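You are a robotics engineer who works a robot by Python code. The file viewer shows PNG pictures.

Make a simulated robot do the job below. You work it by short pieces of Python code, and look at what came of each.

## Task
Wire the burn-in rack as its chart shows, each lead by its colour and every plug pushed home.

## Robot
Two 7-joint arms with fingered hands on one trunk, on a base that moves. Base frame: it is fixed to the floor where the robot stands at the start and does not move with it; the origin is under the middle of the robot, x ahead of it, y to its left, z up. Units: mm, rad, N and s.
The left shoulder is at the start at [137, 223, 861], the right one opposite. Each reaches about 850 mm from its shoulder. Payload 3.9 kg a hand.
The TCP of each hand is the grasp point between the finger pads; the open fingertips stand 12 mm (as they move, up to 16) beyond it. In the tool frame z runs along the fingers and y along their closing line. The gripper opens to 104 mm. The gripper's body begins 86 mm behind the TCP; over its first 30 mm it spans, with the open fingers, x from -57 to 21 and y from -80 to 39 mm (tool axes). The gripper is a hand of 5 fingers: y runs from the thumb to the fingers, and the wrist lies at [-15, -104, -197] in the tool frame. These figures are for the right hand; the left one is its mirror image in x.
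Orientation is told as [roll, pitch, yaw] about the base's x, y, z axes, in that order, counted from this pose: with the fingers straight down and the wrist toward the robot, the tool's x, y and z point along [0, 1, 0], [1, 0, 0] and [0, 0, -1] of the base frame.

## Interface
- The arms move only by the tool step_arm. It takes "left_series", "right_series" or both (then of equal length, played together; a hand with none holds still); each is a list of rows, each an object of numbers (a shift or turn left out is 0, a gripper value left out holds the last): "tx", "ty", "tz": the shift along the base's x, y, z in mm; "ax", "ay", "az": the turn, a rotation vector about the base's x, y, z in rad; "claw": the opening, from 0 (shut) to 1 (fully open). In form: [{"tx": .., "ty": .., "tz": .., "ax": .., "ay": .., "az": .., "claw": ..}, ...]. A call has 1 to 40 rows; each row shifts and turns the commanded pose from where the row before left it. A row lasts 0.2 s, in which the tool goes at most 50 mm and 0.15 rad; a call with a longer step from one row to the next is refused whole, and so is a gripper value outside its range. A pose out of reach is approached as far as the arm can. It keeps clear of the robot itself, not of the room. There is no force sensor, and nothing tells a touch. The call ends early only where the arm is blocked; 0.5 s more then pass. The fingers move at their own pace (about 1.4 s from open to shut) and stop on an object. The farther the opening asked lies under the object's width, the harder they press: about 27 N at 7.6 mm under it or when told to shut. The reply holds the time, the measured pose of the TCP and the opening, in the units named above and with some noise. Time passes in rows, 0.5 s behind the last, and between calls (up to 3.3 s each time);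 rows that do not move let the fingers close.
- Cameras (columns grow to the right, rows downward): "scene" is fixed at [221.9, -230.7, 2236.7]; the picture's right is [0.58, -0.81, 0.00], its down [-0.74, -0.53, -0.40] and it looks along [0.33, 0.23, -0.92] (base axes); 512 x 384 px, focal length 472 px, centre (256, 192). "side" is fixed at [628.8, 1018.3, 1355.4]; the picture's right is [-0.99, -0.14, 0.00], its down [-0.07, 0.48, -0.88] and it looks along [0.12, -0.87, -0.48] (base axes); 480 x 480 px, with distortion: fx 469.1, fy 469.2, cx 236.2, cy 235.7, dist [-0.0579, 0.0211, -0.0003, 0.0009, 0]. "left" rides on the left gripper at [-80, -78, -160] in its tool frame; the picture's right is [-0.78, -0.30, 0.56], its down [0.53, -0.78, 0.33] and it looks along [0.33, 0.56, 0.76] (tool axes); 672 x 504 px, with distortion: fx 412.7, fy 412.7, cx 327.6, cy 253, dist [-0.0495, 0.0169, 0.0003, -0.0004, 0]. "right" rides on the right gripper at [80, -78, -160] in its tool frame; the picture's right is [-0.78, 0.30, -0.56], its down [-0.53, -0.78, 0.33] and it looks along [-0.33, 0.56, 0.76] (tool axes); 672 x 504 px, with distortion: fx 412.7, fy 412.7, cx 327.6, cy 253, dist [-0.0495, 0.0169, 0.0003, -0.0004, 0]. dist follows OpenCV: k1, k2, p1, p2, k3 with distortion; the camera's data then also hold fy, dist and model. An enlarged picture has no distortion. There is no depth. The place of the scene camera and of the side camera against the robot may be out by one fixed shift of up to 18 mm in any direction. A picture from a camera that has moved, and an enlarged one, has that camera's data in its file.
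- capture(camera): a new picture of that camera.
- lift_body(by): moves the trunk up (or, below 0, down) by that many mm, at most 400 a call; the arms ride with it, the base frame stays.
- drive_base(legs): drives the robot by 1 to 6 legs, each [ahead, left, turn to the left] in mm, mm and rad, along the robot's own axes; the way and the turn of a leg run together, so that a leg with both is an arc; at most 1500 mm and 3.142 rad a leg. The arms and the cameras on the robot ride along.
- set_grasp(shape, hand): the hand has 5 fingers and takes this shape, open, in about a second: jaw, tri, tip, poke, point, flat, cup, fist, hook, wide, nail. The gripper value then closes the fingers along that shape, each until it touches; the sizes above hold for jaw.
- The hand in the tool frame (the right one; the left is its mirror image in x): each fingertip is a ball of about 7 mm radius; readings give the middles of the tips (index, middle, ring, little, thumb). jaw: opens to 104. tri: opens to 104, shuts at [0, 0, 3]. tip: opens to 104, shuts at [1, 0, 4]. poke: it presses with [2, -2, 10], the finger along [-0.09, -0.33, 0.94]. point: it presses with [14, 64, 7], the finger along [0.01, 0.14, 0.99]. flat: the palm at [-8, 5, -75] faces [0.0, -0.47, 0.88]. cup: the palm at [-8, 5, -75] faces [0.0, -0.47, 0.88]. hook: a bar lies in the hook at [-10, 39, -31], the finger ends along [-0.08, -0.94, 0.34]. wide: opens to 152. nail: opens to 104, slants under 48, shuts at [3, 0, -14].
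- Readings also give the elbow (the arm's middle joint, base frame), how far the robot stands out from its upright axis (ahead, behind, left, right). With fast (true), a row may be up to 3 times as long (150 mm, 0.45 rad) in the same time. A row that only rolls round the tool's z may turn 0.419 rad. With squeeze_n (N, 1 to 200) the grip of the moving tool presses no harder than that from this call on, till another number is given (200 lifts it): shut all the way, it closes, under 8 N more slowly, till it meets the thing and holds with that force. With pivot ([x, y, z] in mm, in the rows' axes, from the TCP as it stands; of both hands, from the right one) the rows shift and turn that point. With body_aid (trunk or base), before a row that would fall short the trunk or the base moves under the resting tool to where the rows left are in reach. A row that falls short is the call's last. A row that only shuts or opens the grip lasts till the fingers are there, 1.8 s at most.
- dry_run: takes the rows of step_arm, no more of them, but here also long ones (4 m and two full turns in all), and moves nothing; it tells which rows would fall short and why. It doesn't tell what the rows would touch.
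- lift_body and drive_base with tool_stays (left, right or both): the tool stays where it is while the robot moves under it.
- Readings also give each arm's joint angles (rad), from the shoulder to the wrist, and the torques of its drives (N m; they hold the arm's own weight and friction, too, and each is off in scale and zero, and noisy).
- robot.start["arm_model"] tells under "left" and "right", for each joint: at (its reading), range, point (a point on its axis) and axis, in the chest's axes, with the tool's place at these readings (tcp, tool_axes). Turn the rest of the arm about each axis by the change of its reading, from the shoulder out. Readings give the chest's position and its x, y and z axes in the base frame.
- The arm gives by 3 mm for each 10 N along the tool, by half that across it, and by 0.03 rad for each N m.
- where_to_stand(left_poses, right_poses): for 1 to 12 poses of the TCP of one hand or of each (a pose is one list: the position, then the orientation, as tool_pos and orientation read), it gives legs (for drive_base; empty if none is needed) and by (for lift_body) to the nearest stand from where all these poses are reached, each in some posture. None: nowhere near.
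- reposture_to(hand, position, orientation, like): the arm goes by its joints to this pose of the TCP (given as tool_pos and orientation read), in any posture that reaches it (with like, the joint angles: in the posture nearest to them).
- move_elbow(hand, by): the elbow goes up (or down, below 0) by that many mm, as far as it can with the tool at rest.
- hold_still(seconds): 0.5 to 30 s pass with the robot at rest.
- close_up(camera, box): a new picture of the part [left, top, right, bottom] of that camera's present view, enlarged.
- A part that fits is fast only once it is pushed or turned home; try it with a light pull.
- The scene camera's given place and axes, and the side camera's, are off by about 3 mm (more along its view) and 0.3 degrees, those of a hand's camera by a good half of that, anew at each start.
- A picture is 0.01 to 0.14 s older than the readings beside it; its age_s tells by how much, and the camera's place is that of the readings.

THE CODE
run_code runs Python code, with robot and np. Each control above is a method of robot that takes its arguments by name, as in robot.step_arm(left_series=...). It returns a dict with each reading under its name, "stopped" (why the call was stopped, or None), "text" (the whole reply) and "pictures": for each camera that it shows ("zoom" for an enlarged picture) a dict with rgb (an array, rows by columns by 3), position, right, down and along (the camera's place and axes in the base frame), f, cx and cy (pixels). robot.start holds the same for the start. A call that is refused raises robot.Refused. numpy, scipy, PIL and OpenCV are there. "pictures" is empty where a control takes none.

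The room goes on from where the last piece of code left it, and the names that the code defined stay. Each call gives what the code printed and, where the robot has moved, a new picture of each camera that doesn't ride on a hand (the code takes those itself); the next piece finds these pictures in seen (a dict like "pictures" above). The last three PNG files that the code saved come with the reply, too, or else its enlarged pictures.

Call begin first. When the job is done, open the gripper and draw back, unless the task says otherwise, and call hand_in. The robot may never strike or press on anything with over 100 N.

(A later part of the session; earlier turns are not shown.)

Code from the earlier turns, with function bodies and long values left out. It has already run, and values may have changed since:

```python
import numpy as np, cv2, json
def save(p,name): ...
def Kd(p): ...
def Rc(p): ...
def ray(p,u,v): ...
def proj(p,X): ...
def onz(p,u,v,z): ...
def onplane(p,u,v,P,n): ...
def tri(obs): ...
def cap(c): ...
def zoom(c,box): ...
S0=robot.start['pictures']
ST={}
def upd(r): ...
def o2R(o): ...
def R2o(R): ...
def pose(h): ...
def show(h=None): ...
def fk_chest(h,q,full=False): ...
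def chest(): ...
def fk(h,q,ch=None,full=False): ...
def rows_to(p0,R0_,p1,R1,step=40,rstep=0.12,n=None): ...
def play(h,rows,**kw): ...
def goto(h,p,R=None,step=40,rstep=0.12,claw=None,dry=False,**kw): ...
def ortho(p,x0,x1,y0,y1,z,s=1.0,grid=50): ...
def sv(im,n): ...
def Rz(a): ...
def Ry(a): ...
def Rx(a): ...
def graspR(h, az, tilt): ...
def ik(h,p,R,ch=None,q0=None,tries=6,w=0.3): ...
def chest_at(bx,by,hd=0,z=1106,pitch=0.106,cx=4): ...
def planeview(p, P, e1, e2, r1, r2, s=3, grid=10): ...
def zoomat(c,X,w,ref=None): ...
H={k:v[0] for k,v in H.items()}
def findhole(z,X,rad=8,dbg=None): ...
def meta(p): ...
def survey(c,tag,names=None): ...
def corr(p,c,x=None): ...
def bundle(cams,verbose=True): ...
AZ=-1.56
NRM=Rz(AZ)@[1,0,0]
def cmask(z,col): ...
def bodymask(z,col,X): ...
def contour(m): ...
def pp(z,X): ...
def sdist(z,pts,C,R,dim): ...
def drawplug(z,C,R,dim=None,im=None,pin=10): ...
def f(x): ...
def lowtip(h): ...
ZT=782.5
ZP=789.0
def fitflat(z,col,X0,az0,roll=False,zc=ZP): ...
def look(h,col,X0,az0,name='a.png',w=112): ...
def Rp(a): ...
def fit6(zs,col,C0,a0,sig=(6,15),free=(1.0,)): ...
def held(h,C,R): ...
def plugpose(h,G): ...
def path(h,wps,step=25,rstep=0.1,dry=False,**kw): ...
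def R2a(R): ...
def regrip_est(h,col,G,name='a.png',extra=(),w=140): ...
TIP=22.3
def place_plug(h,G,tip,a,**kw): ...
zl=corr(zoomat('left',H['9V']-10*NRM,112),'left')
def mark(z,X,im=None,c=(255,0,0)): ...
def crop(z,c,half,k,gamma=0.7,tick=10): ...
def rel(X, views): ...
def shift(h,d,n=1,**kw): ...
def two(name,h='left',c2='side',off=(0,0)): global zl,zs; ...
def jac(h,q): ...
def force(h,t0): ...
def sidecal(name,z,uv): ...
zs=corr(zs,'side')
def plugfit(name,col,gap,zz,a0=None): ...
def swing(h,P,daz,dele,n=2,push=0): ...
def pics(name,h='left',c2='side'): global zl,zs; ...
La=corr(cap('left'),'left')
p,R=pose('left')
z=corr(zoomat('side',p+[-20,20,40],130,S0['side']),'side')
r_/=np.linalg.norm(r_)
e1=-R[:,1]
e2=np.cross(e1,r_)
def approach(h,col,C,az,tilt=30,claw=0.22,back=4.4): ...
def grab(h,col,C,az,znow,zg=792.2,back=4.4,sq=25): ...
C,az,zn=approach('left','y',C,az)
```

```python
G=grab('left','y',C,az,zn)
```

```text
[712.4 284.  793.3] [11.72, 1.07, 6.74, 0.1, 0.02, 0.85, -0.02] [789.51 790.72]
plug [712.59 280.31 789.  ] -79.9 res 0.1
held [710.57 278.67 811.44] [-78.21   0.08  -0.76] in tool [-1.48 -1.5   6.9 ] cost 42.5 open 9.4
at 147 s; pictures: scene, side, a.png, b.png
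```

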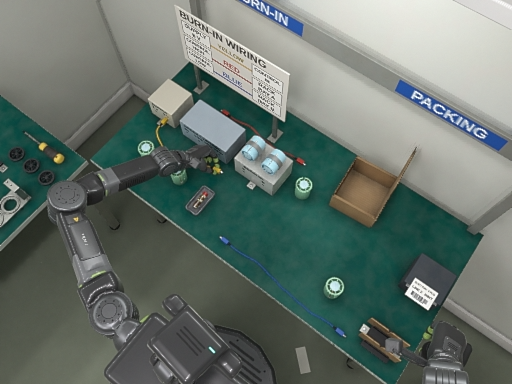

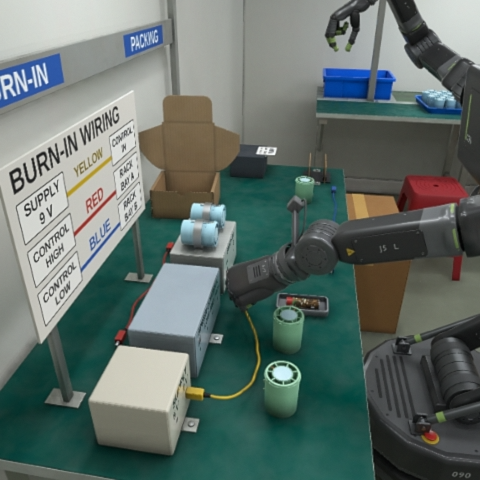

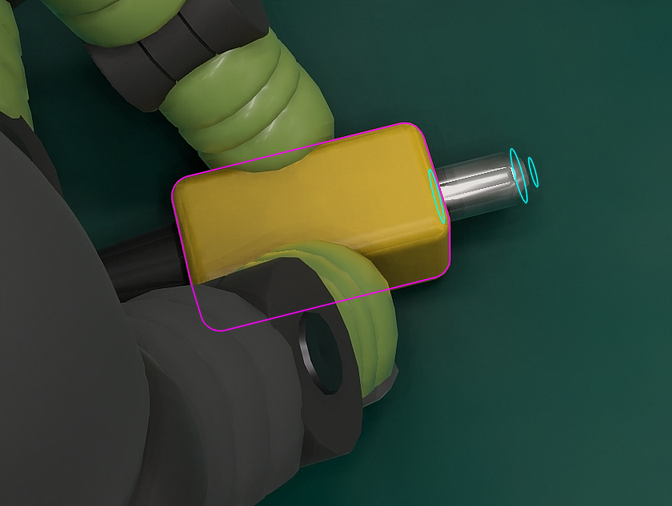

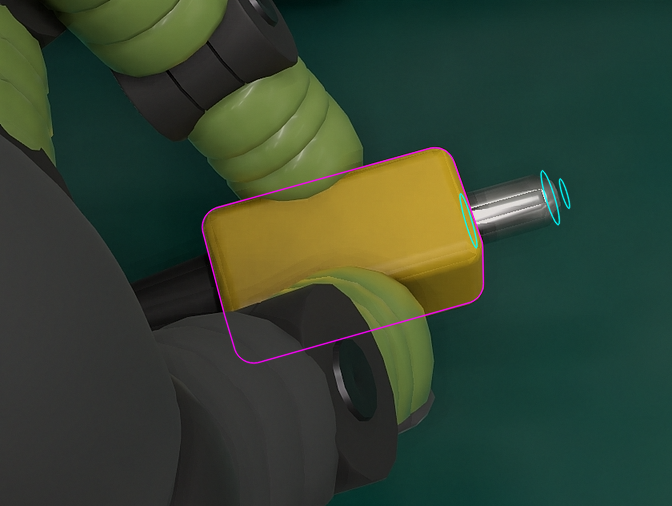

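```python
p,Rt=place_plug('left',G,H['IN']-9*NRM,[AZ,0,R2a(plugpose('left',G)[1])[2]]);print(p,R2o(Rt))
path('left',[([708,300,880],None),([715,370,885],graspR('left',-35,30)),(p+[0,-5,50],Rt)],step=15,rstep=0.07)
save(zoom('side',[130,230,350,450]),'b.png')
upd(robot.hold_still(seconds=1))
G=regrip_est('left','y',G)
save(zoom('scene',[120,90,240,220]),'c.png')
```

```text
[727.1  449.5  824.92] [-0.52 -0.    1.6 ]
left at [725.7 444.9 875.1] err [-1.4   0.4   0.18] 0.004 q [ 1.75  1.11 -1.89  1.46  0.8  -1.25  2.36] open 9.5
held [730.75 444.56 870.57] [-4.06 -0.52 -0.48] in tool [-1.9  -0.25  6.07] cost 36.2 open 9.5
at 154 s; pictures: scene, side, b.png, a.png, c.png
```

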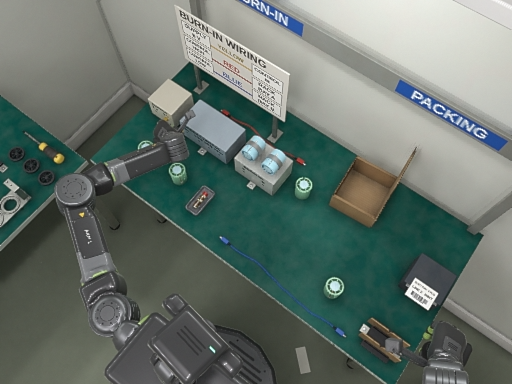

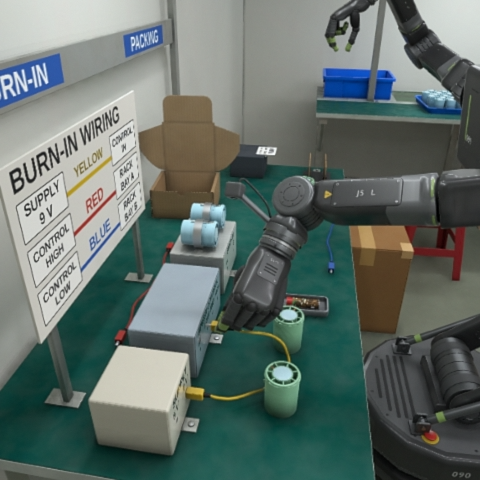

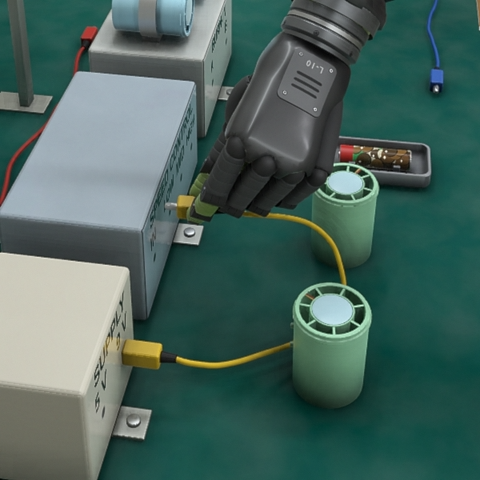

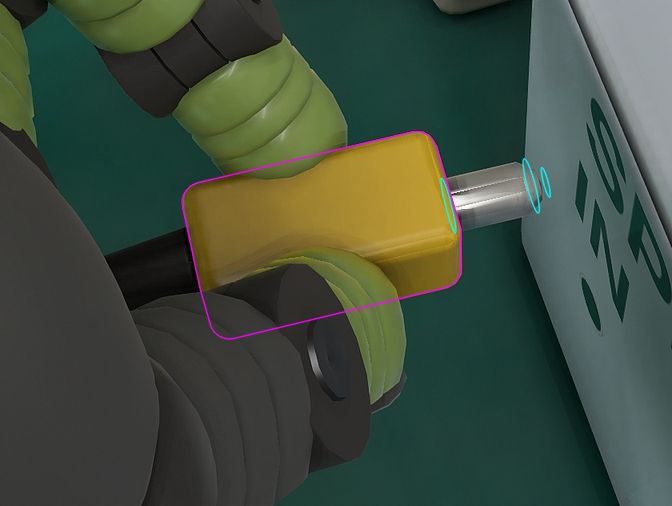

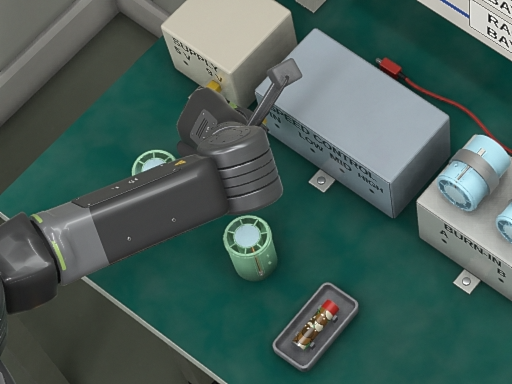

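```python
p,Rt=place_plug('left',G,H['IN']-6*NRM+[0,0,1],[AZ+1.5,0,R2a(plugpose('left',G)[1])[2]]);print(p,R2o(Rt))
path('left',[(p+[0,0,20],Rt),(p,Rt)],step=10)
upd(robot.hold_still(seconds=1))
G=regrip_est('left','y',G,'c.png')
two('IN')
```

```text
[730.14 447.29 824.95] [-0.53 -0.    1.66]
left at [729.1 449.5 825.2] err [-1.04  2.21  0.25] 0.006 q [ 1.64  1.04 -1.92  1.37  0.76 -1.2   2.5 ] open 9.3
held [734.55 449.66 819.74] [ 0.3   0.04 -0.32] in tool [-1.96 -0.28  7.46] cost 35.3 open 9.3
[729.1 449.4 825.2] [13.23, 0.64, 6.04, -0.08, -0.69, -0.26, 0.0] 9.3
at 156 s; pictures: scene, side, c.png, a.png, b.png
```

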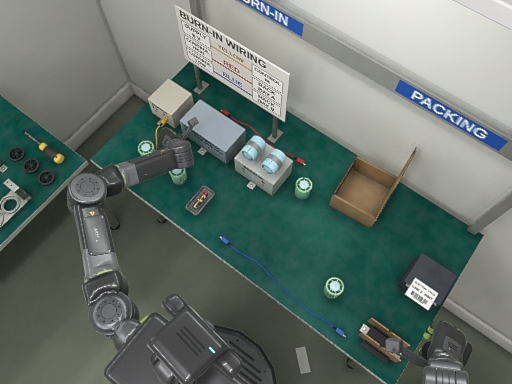

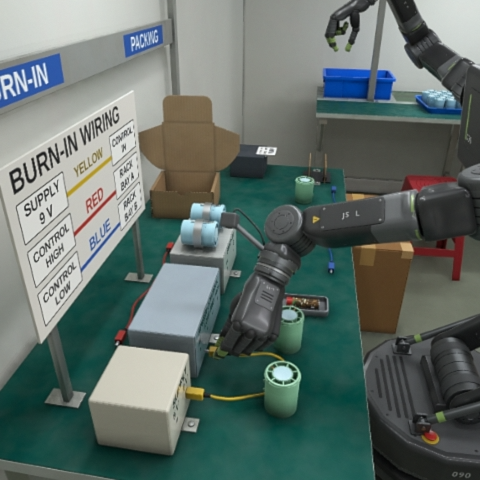

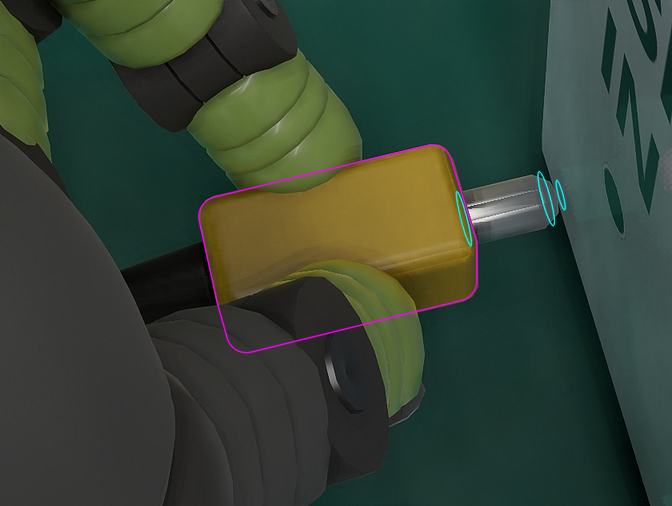

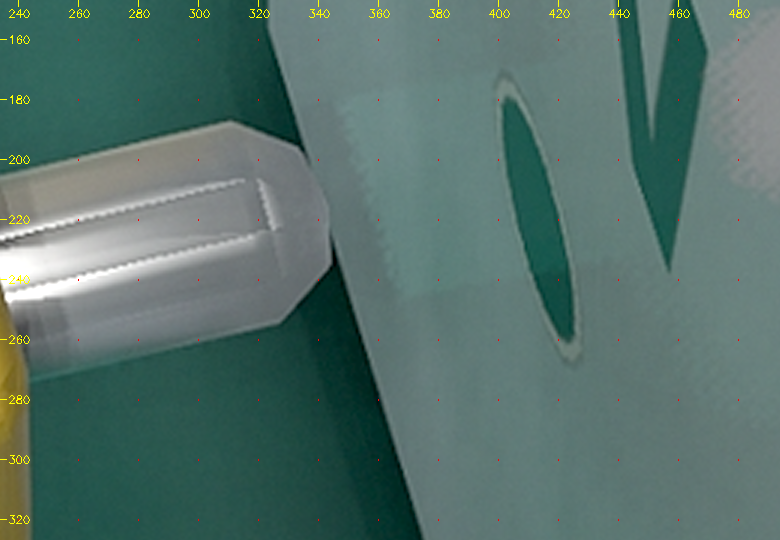

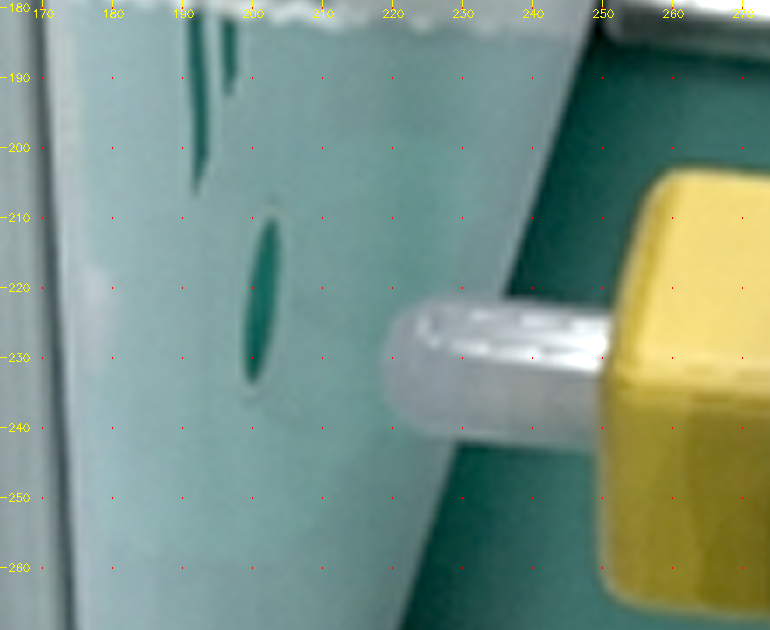

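```python
D=rel(H['IN'],[(zl,(413.3,219.5),(339.5,215.5)),(zs,(201.3,221.7),(219.3,230.7))])
shift('left',D-2.5*NRM,2);upd(robot.hold_still(seconds=0.7))
two('IN')
```

```text
hole-tip n,lat,z [ 5.5  -1.95  0.7 ] res 0.04
[733.  447.4 825.3] [13.28, 1.24, 5.64, -0.08, -0.72, -0.27, -0.01] 9.3
at 158 s; pictures: scene, side, a.png, b.png
```

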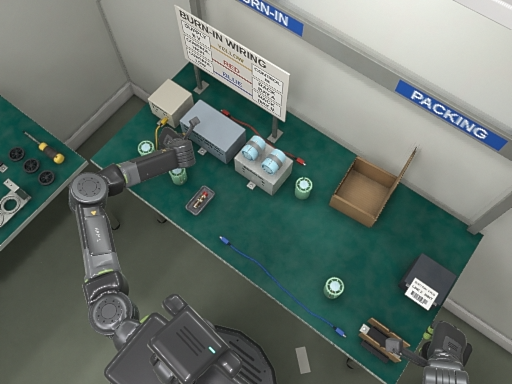

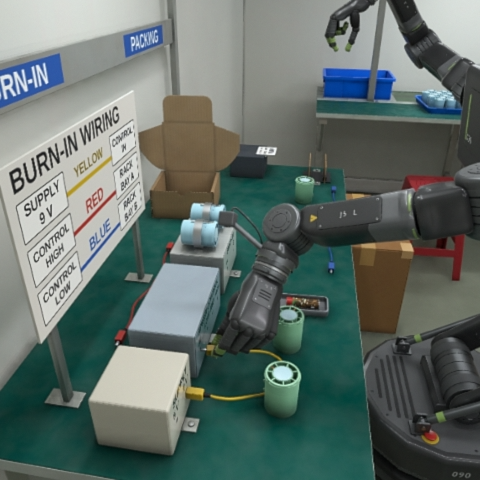

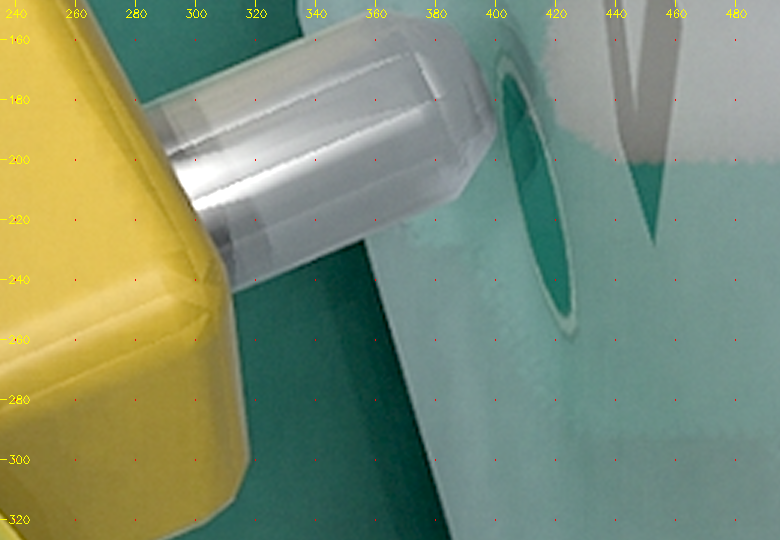

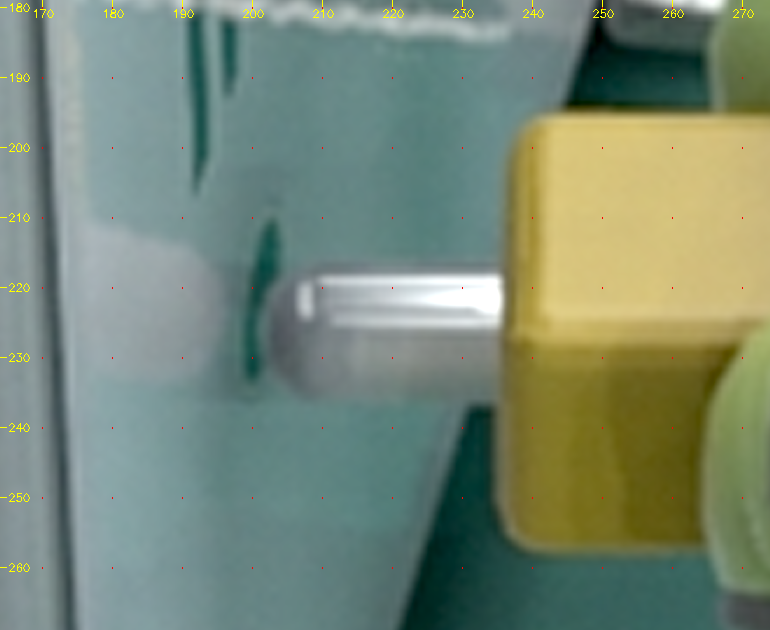

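```python
for i in range(4):
    G=regrip_est('left','y',G,'c.png');print(ST['left_fingertips'][0],ST['left_fingertips'][4])
    upd(robot.hold_still(seconds=1.5))
two('IN')
```

```text
held [739.71 448.06 820.64] [ 9.4   1.77 -6.08] in tool [-3.48  0.01  7.42] cost 41.4 open 9.3
[-1.3, 9.9, 3.0] [-3.3, -10.7, 1.9]
held [738.95 448.19 820.26] [ 8.59  0.91 -5.29] in tool [-2.63  0.11  7.37] cost 40.1 open 9.3
[-1.4, 9.7, 3.1] [-1.8, -10.6, 1.8]
held [737.69 447.66 820.76] [ 1.26  0.44 -0.91] in tool [-1.76 -0.3   6.28] cost 35.6 open 8.9
[-1.4, 9.7, 3.1] [0.8, -11.3, 2.5]
held [737.27 447.5  820.54] [-2.52 -0.33  1.31] in tool [-1.28 -0.43  6.25] cost 38.6 open 9.2
[-1.4, 9.7, 3.1] [0.8, -11.3, 2.5]
[733.  447.5 825.3] [13.53, 0.54, 5.65, -0.23, -0.72, -0.22, -0.01] 9.2
at 164 s; pictures: scene, side, c.png, a.png, b.png
```

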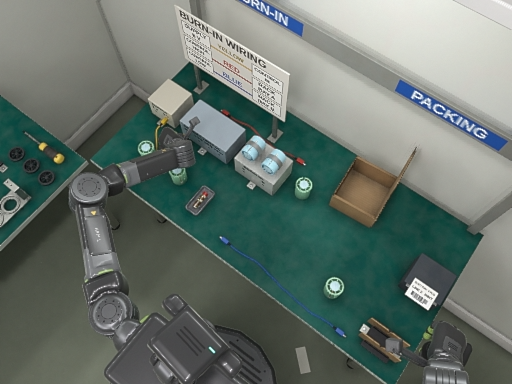

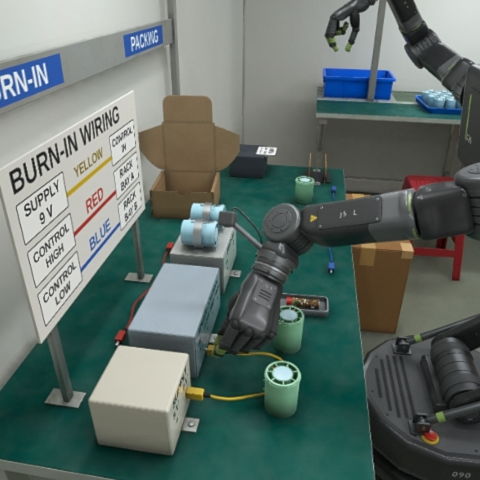

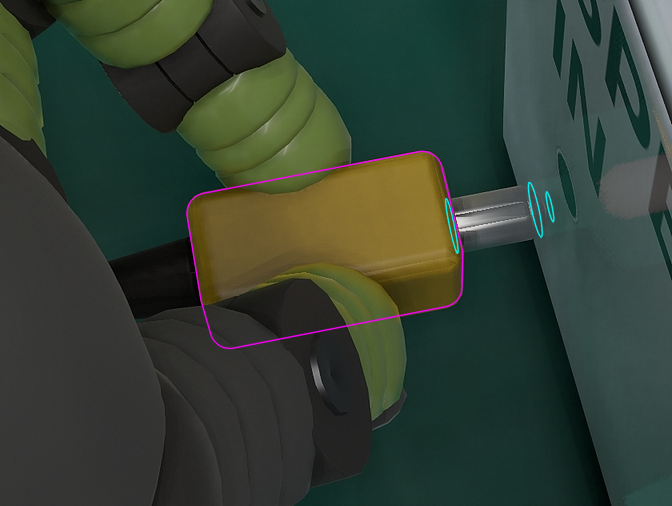

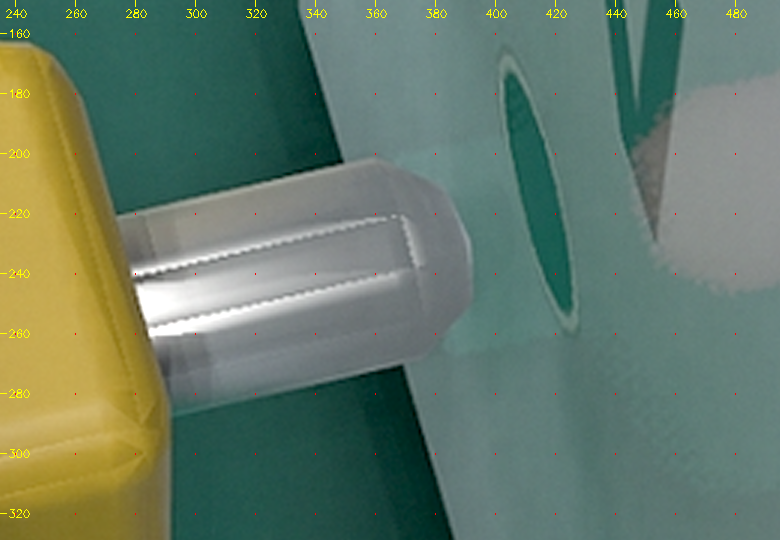

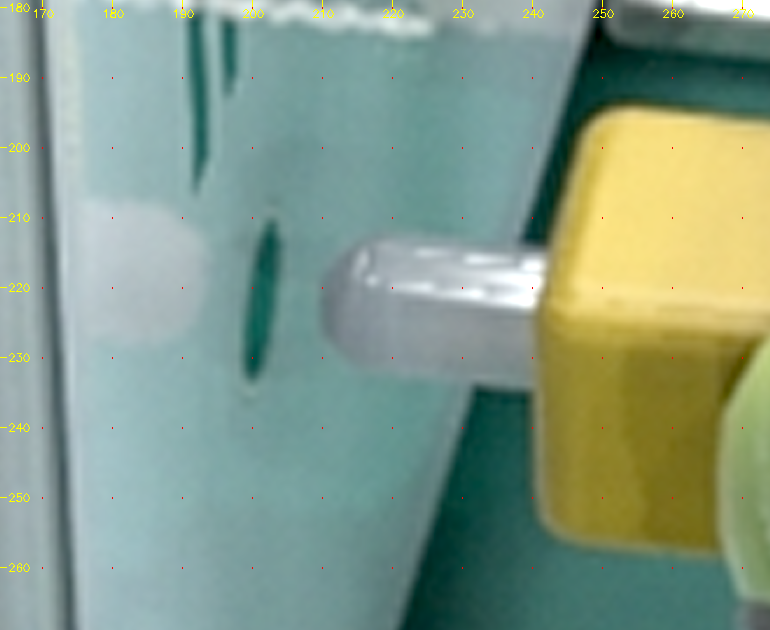

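```python
D=rel(H['IN'],[(zl,(414.3,212),(386.5,231)),(zs,(201.3,221.7),(211,221.7))])
def quickfit(h,col,G):
    C0,R0_=plugpose(h,G);z=corr(zoomat(h,C0,140,REF[h]()),h);Cf,a,_,e=fit6([z],col,C0,R2a(R0_),sig=(0.5,10));return Cf,a,z
REF={'left':lambda:cap('left'),'right':lambda:cap('right')}
for i in range(14):
    Cf,a,z=quickfit('left','y',G);print(ST['clock'],a,Cf+Rp(a)@[TIP,0,0]-H['IN'],ST['left_opening'],ST['left_fingertips'][0],ST['left_fingertips'][4])
    upd(robot.hold_still(seconds=0.7))
```

```text
hole-tip n,lat,z [2.53 0.91 0.44] res 0.01
163.8 [ 0.26 -1.1  -0.4 ] [-3.14  0.31  0.65] 9.2 [-1.4, 9.7, 3.1] [-0.1, -11.3, 1.9]
164.5 [-0.38 -0.04  0.09] [-3.08  0.15  0.93] 9.2 [-1.4, 9.7, 3.1] [-0.1, -11.3, 1.9]
165.2 [ 7.13  0.62 -3.55] [-2.09  3.31  1.23] 9.2 [-1.4, 9.7, 3.1] [-0.1, -11.3, 1.9]
166.2 [10.11  1.75 -5.76] [-1.74  4.58  1.7 ] 9.3 [-1.4, 9.7, 3.1] [-2.2, -11.4, 2.1]
166.9 [ 8.87  1.25 -4.33] [-2.03  4.04  1.47] 9.3 [-1.4, 9.7, 3.1] [-2.4, -10.8, 2.8]
167.6 [ 8.92  1.18 -4.63] [-2.02  4.08  1.35] 9.3 [-1.4, 9.7, 3.1] [-2.4, -10.8, 2.8]
168.3 [ 4.16 -0.32 -2.02] [-2.84  2.02  0.78] 9.3 [-1.4, 9.7, 3.1] [-1.2, -10.5, 2.2]
169.2 [ 0.04 -0.02  0.57] [-3.35  0.22  1.07] 9.2 [-1.4, 9.7, 3.1] [1.1, -11.3, 2.1]
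169.9 [ 0.37 -0.53  0.2 ] [-3.33  0.41  0.78] 9.2 [-1.4, 9.7, 3.1] [1.1, -11.3, 2.1]
170.6 [ 2.31 -1.23 -0.82] [-3.    1.18  0.57] 9.2 [-1.4, 9.7, 3.1] [0.3, -11.0, 2.3]
171.3 [ 1.77  0.12 -0.75] [-2.9   0.98  1.15] 9.2 [-1.4, 9.7, 3.1] [0.3, -11.0, 2.3]
172.0 [ 2.26 -0.87 -1.09] [-2.94  1.18  0.7 ] 9.2 [-1.4, 9.7, 3.1] [0.3, -11.0, 2.3]
172.7 [ 2.25 -0.87 -1.07] [-2.95  1.18  0.7 ] 9.2 [-1.4, 9.7, 3.1] [0.3, -11.0, 2.3]
173.4 [ 2.27 -0.86 -1.05] [-2.95  1.18  0.71] 9.2 [-1.4, 9.7, 3.1] [0.3, -11.0, 2.3]
at 174 s; pictures: scene, side, 422_zoom.png, 425_zoom.png, 428_zoom.png
```

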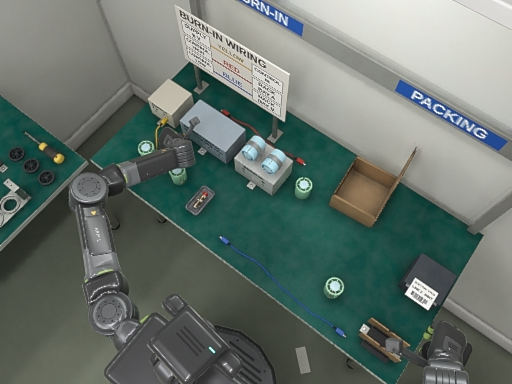

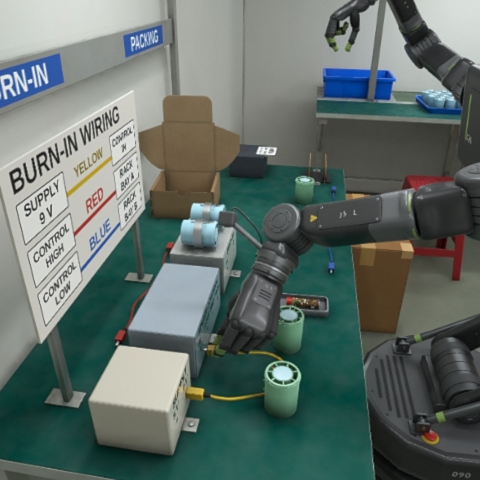

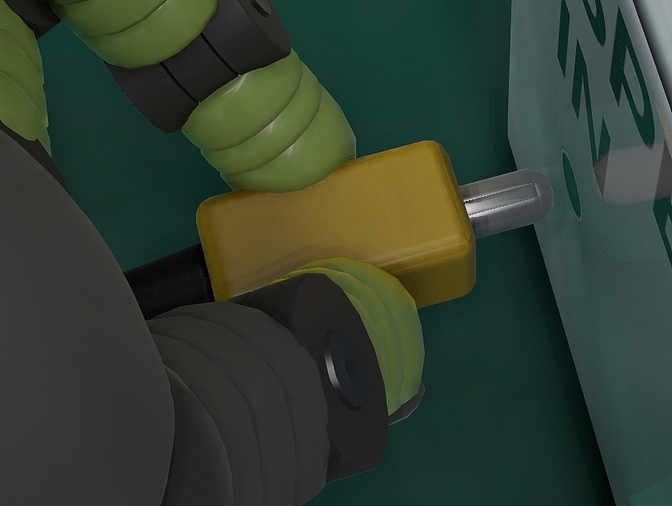

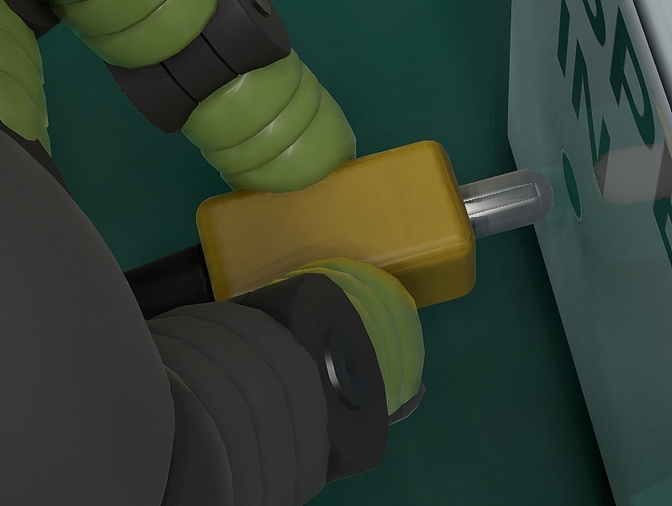

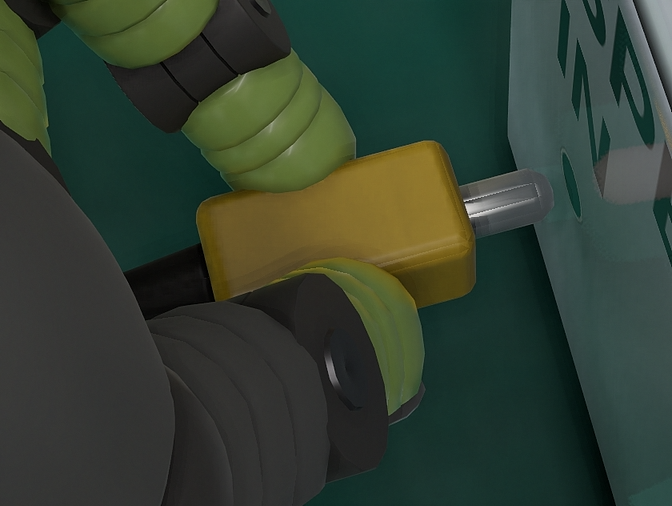

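```python
two('IN')
```

```text
[733.  447.5 825.3] [13.48, 0.62, 5.27, -0.42, -0.72, -0.24, -0.03] 9.3
at 174 s; pictures: a.png, b.png
```

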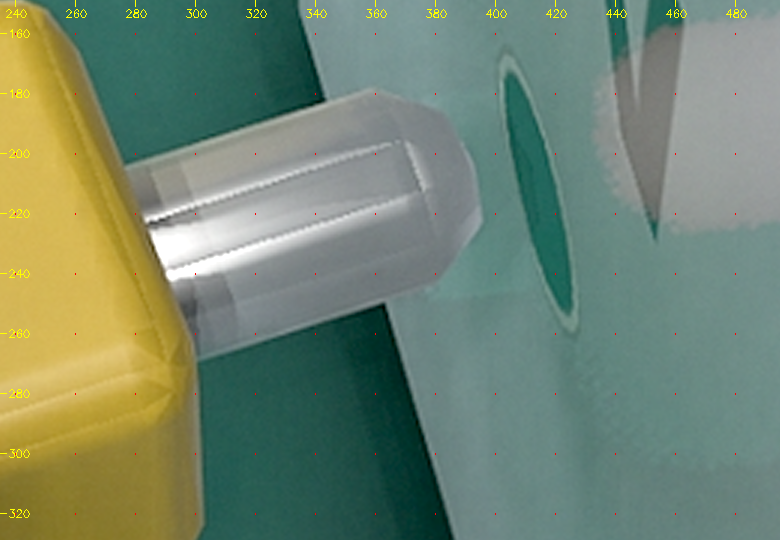

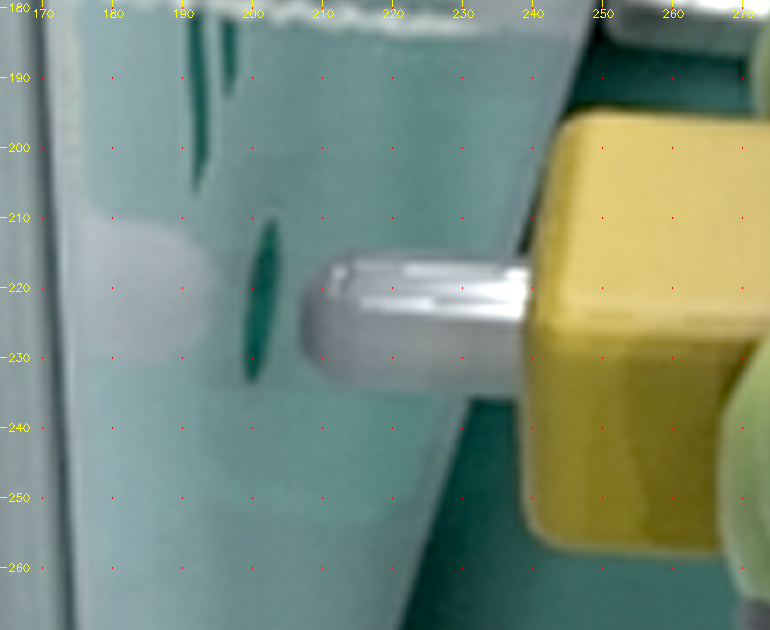

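```python
D=rel(H['IN'],[(zl,(414.3,212),(389.5,203.5)),(zs,(201.3,221.7),(208,224.3))])
T0=np.array(ST['left_joint torques'])
def enter(h,D,depth=6):
    d1=D-1.2*NRM;d2=NRM*(1.2+depth)/2
    play(h,[dict(tx=d1[0],ty=d1[1],tz=d1[2]),dict(tx=d2[0],ty=d2[1]),dict(tx=d2[0],ty=d2[1])])
    print(pose(h)[0],force(h,T0),ST[h+'_fingertips'][0],ST[h+'_fingertips'][4])
enter('left',D)
plugfit('IN','y',6,pics('IN'))
```

```text
hole-tip n,lat,z [ 1.96 -1.01 -0.3 ] res 0.26
[738.5 445.2 824.8] [ 2.32 -0.48  0.91] [-1.4, 9.7, 3.1] [0.0, -11.3, 1.8]
angles [ 5.71 -0.38 -2.8 ] front-hole [-6.6  -0.56  0.37] cost 90.5
at 175 s; pictures: scene, side, c.png
```

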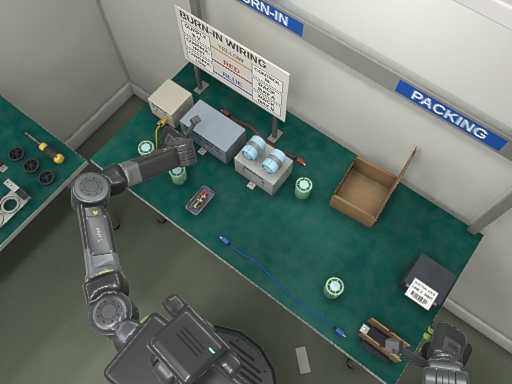

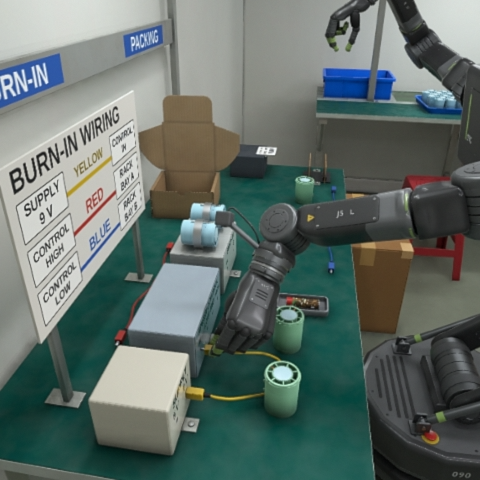

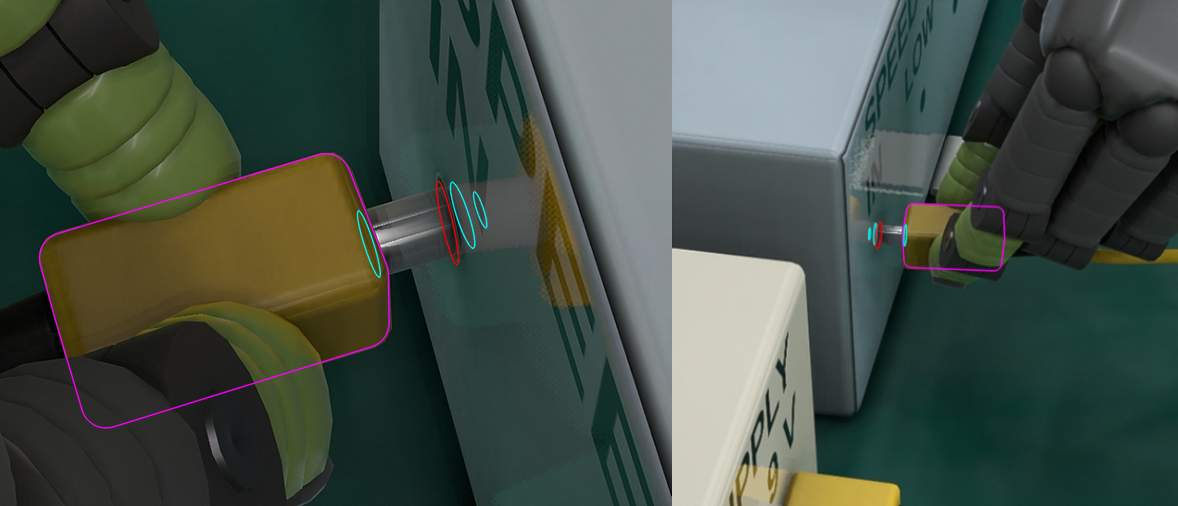

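```python
def pushhome(name,col,h='left',c2='side',n=10,fmax=16,gap=6,a=None,k=0.35,first=None):
    a=np.array([AZ,0,0]) if a is None else a;tot=np.zeros(3)
    for i in range(n):
        e=a-[AZ,0,0];daz=float(np.clip(-k*e[0],-2.5,2.5));de=float(np.clip(-k*e[1],-1.2,1.2))
        swing(h,H[name],daz,de,1,push=2);tot+=[daz,de,2];F=force(h,T0);print(i,'F',F,end=' ')
        Cf,a=plugfit(name,col,gap,pics(name,h,c2),a);gap=max(0.3,-(Cf+Rp(a)@[12.85,0,0]-H[name])@NRM)
        if F[0]>fmax: break
    print('total',tot)
    sv(crop(zs,proj(zs,H[name])[0],(50,55),5) if c2=='side' else crop(zs,proj(zs,H[name])[0],(90,90),3,tick=20),'a.png');sv(crop(zl,proj(zl,H[name])[0],(130,130),3,tick=20),'b.png')
    return a
a=pushhome('IN','y',a=np.array([AZ+4,0,-2]),fmax=14)
```

```text
0 F [ 5.25  0.23 -0.32] angles [ 3.27 -1.89 -1.93] front-hole [-5.99  0.65  0.9 ] cost 90.4
1 F [ 6.82 -0.29  0.21] angles [ 2.54 -0.69 -1.66] front-hole [-5.71  0.04  0.25] cost 85.7
2 F [ 8.69 -0.42 -1.02] angles [ 1.02 -0.62 -2.31] front-hole [-5.64  0.75  0.14] cost 90.4
3 F [10.14 -1.25 -0.76] angles [-0.77 -2.33 -1.03] front-hole [-4.6  -0.1   0.77] cost 89.9
4 F [ 7.16 -1.4   0.94] angles [ 0.63 -0.6  -2.26] front-hole [0.46 0.36 0.45] cost 88.0
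5 F [11.6   0.59 -1.03] angles [ 0.23 -0.28 -2.78] front-hole [ 0.71  0.63 -0.13] cost 81.8
6 F [15.22  1.71 -2.04] angles [ 0.05 -0.39 -0.92] front-hole [0.34 1.08 0.65] cost 94.0
total [-3.82  2.24 14.  ]
at 180 s; pictures: scene, side, c.png, a.png, b.png
```

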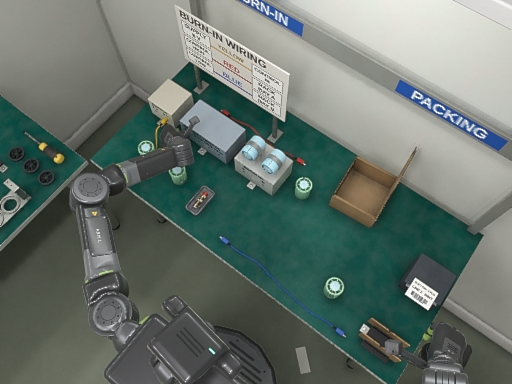

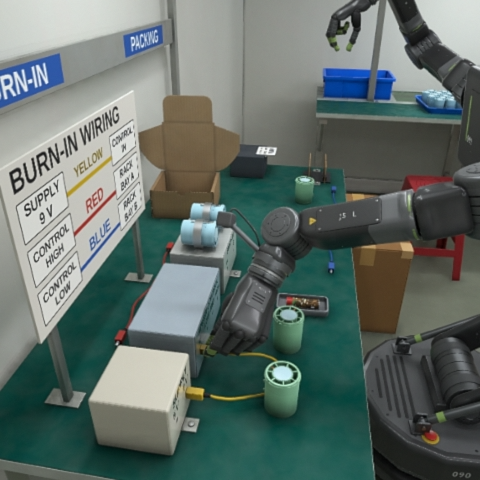

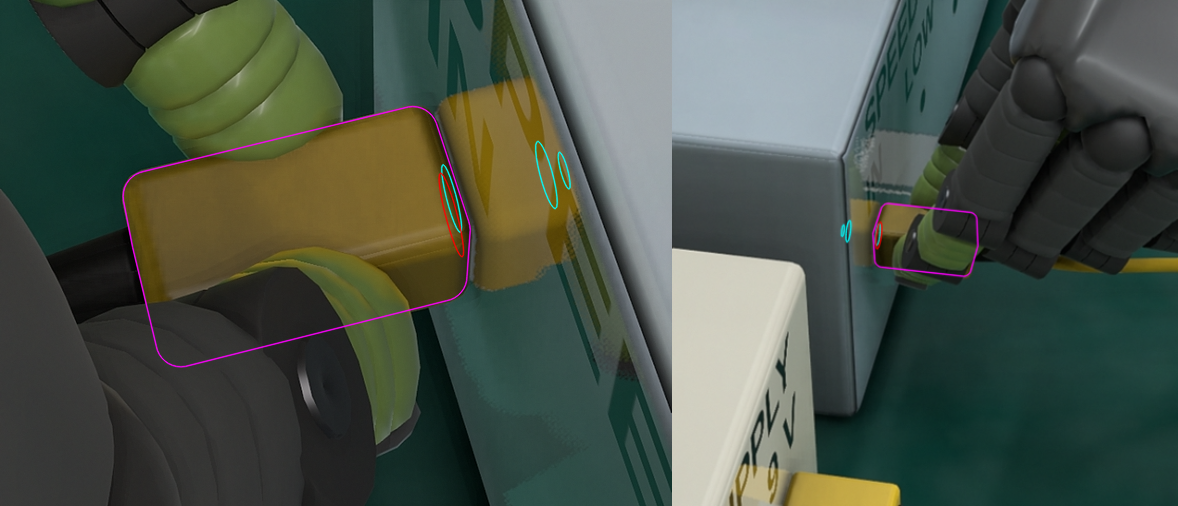

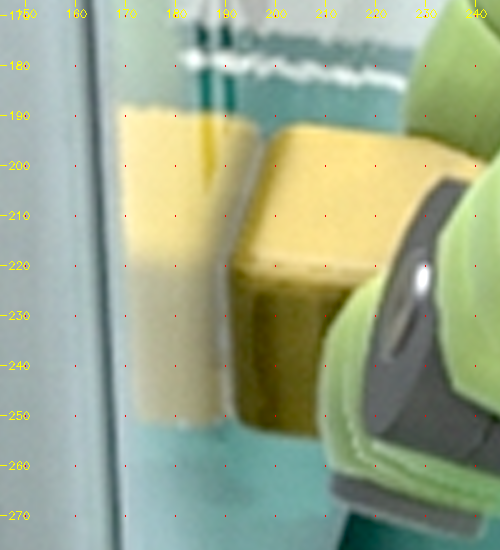

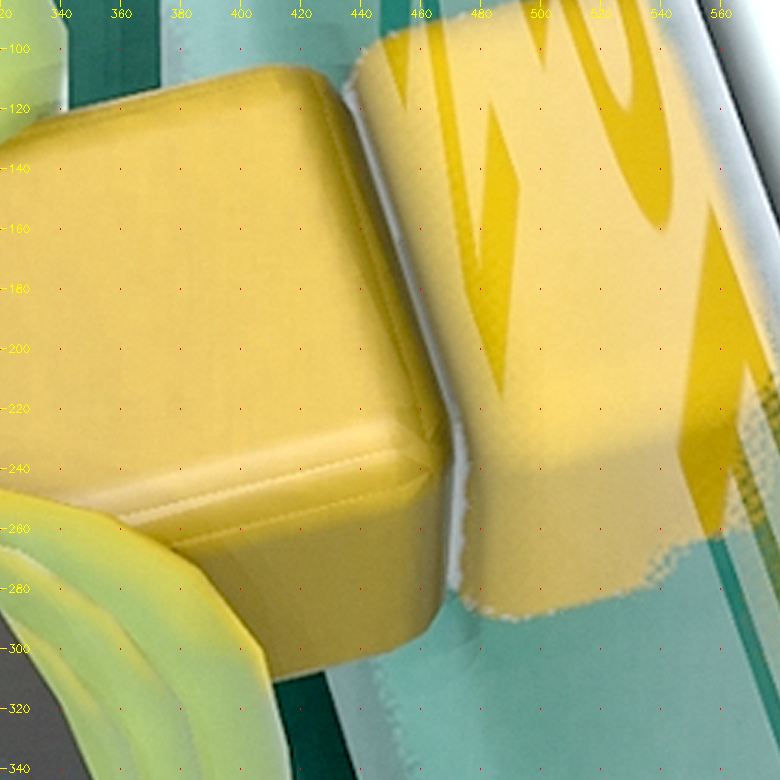

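```python
def release(name,col,h='left',c2='side',claw=0.22):
    tot=0
    shift(h,-6*NRM,2)
    for i in range(8):
        shift(h,-1.5*NRM);tot+=1.5;F=force(h,T0)
        if F[0]<-2.5: break
    print('pull',F,end=' ');plugfit(name,col,0.3,pics(name,h,c2))
    shift(h,9*NRM,3);print('press',force(h,T0));shift(h,-3*NRM,1)
    play(h,[{'claw':claw}]);print('open',force(h,T0),end=' ');plugfit(name,col,0.3,pics(name,h,c2))
    sv(crop(zs,proj(zs,H[name])[0],(50,55),5) if c2=='side' else crop(zs,proj(zs,H[name])[0],(90,90),3,tick=20),'a.png');sv(crop(zl,proj(zl,H[name])[0],(130,130),3,tick=20),'b.png')
release('IN','y')
p,R=pose('left')
path('left',[(p+[-2,0,25],None),(p+[-8,0,100],None)],step=15)
```

```text
pull [-2.95 -2.4   0.91] angles [ 5.72 -1.35 -5.52] front-hole [-0.9   0.41  0.61] cost 110.4
press [ 7.94 -0.38 -0.57]
open [-0.11 -0.38  0.47] angles [ 2.83  0.54 -3.86] front-hole [ 0.51  0.74 -0.81] cost 58.8
left at [739.3 447.2 925.2] err [-0.1  0.2  0.1] 0.002 q [ 1.8   1.1  -1.84  1.45  0.81 -1.28  2.31] open 24.7
at 188 s; pictures: scene, side, c.png, a.png, b.png
```

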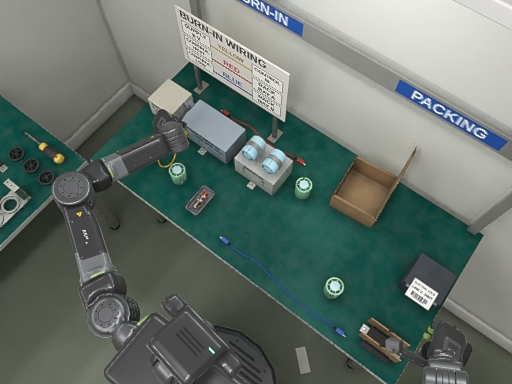

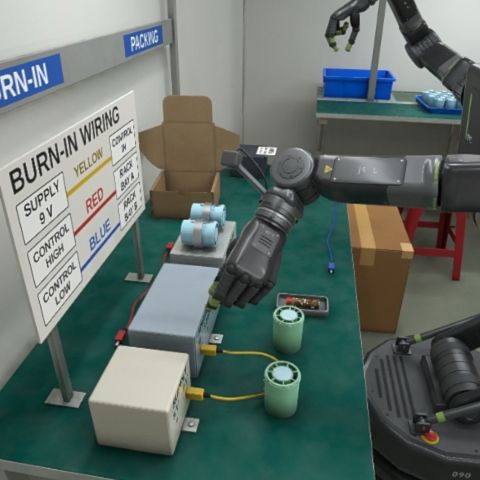

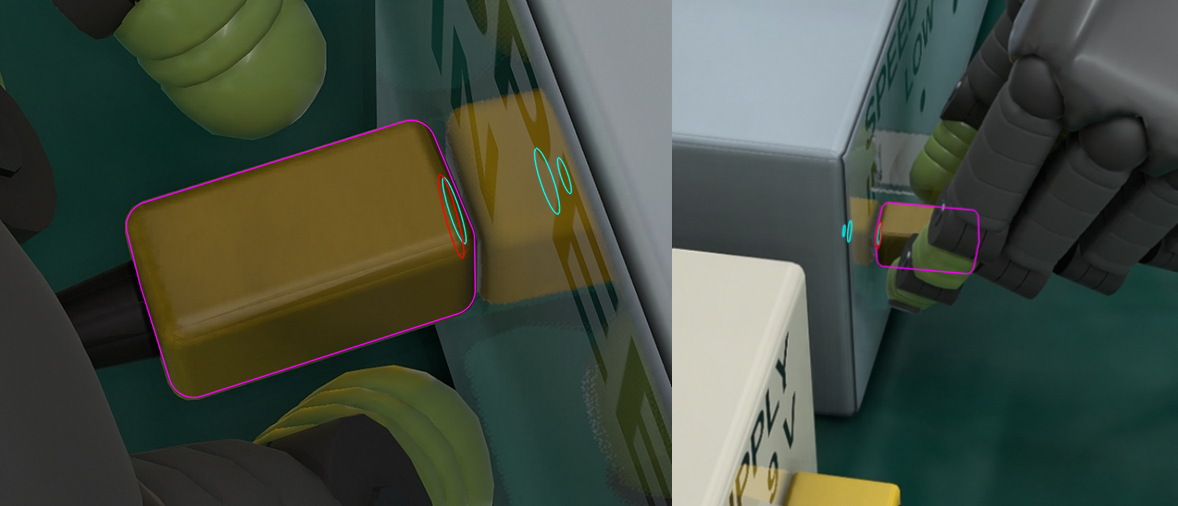

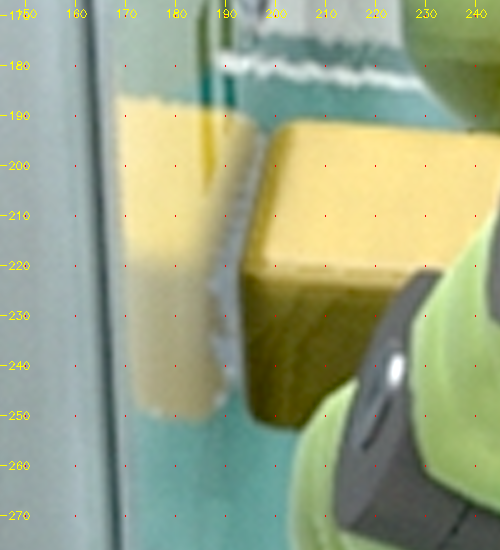

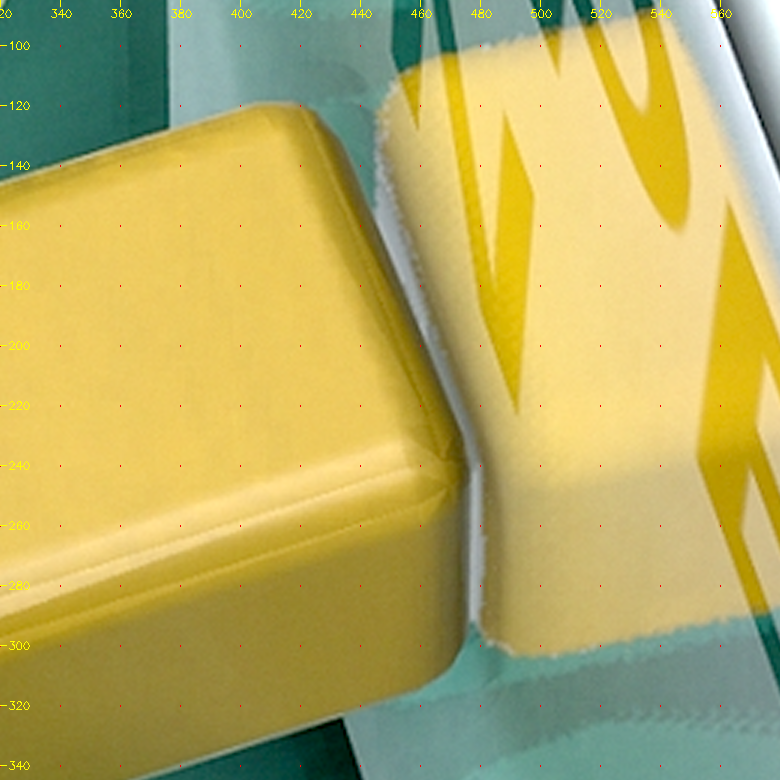

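```python
path('left',[([660,380,1020],graspR('left',-40,30)),([560,260,1100],graspR('left',-80,20))],step=35)
print(robot.where_to_stand(right_poses=[[913,76,793]+R2o(graspR('right',90,25)).tolist(),[890,60,1130]+R2o(graspR('right',90,25)).tolist()])['text'])
for bx,by in [(190,100),(210,100),(210,160)]:
    ch=chest_at(bx,by)
    for p in [(913,76,793),(890,60,1130),(680,60,1130),(680,-150,795)]:
        q,e,m=ik('right',np.array(p),graspR('right',90,25),ch,q0=ST['right_joint angles']);print(bx,by,p,q,round(e,1),round(m,2),fk('right',q,ch,True)[2][3])
save(cap('right'),'a.png')
```

```text
left at [ 561.7  258.4 1098.5] err [ 1.7 -1.6 -1.5] 0.008 q [ 2.12  1.47 -1.46  2.    1.64 -1.36  0.87] open 24.7
legs: [[225.0, 75.0, 0.0]]
by: 0.0
190 100 (913, 76, 793) [ 1.45  0.18 -1.59  0.73 -1.74  0.61 -2.39] 0.0 0.58 [ 548.13 -162.35 1028.81]
190 100 (890, 60, 1130) [ 1.97  0.23 -1.44  0.79 -1.56  1.15 -2.4 ] 0.0 0.6 [ 538.73 -179.48 1199.45]
190 100 (680, 60, 1130) [ 2.1   0.66 -1.44  1.86 -1.65  1.28 -1.7 ] 0.0 0.65 [ 475.91 -309.44 1214.88]
190 100 (680, -150, 795) [ 1.1   1.23 -1.33  1.94 -2.1   0.62 -2.14] 0.0 0.58 [ 340.55 -425.41 1036.39]
210 100 (913, 76, 793) [ 1.46  0.26 -1.64  0.91 -1.85  0.6  -2.21] 0.0 0.66 [ 565.02 -187.88 1033.66]
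210 100 (890, 60, 1130) [ 1.98  0.31 -1.46  0.96 -1.58  1.16 -2.3 ] 0.0 0.7 [ 553.31 -202.68 1200.29]
210 100 (680, 60, 1130) [ 2.11  0.68 -1.43  1.93 -1.64  1.3  -1.65] 0.0 0.58 [ 490.37 -315.07 1217.33]
210 100 (680, -150, 795) [ 1.01  1.27 -1.25  2.01 -2.14  0.63 -2.1 ] 0.0 0.51 [ 344.5  -430.68 1035.94]
210 160 (913, 76, 793) [ 1.45  0.39 -1.61  0.97 -1.78  0.6  -2.34] 0.0 0.66 [ 553.09 -169.67 1032.16]
210 160 (890, 60, 1130) [ 1.97  0.43 -1.43  1.   -1.55  1.18 -2.38] 0.0 0.62 [ 542.82 -181.47 1192.75]
210 160 (680, 60, 1130) [ 2.08  0.85 -1.38  1.97 -1.6   1.31 -1.79] 0.0 0.55 [ 461.35 -296.54 1195.59]
210 160 (680, -150, 795) [ 1.04  1.38 -1.3   1.91 -1.86  0.52 -2.41] 0.0 0.59 [ 319.31 -381.07 1057.87]
at 192 s; pictures: scene, side, a.png
```

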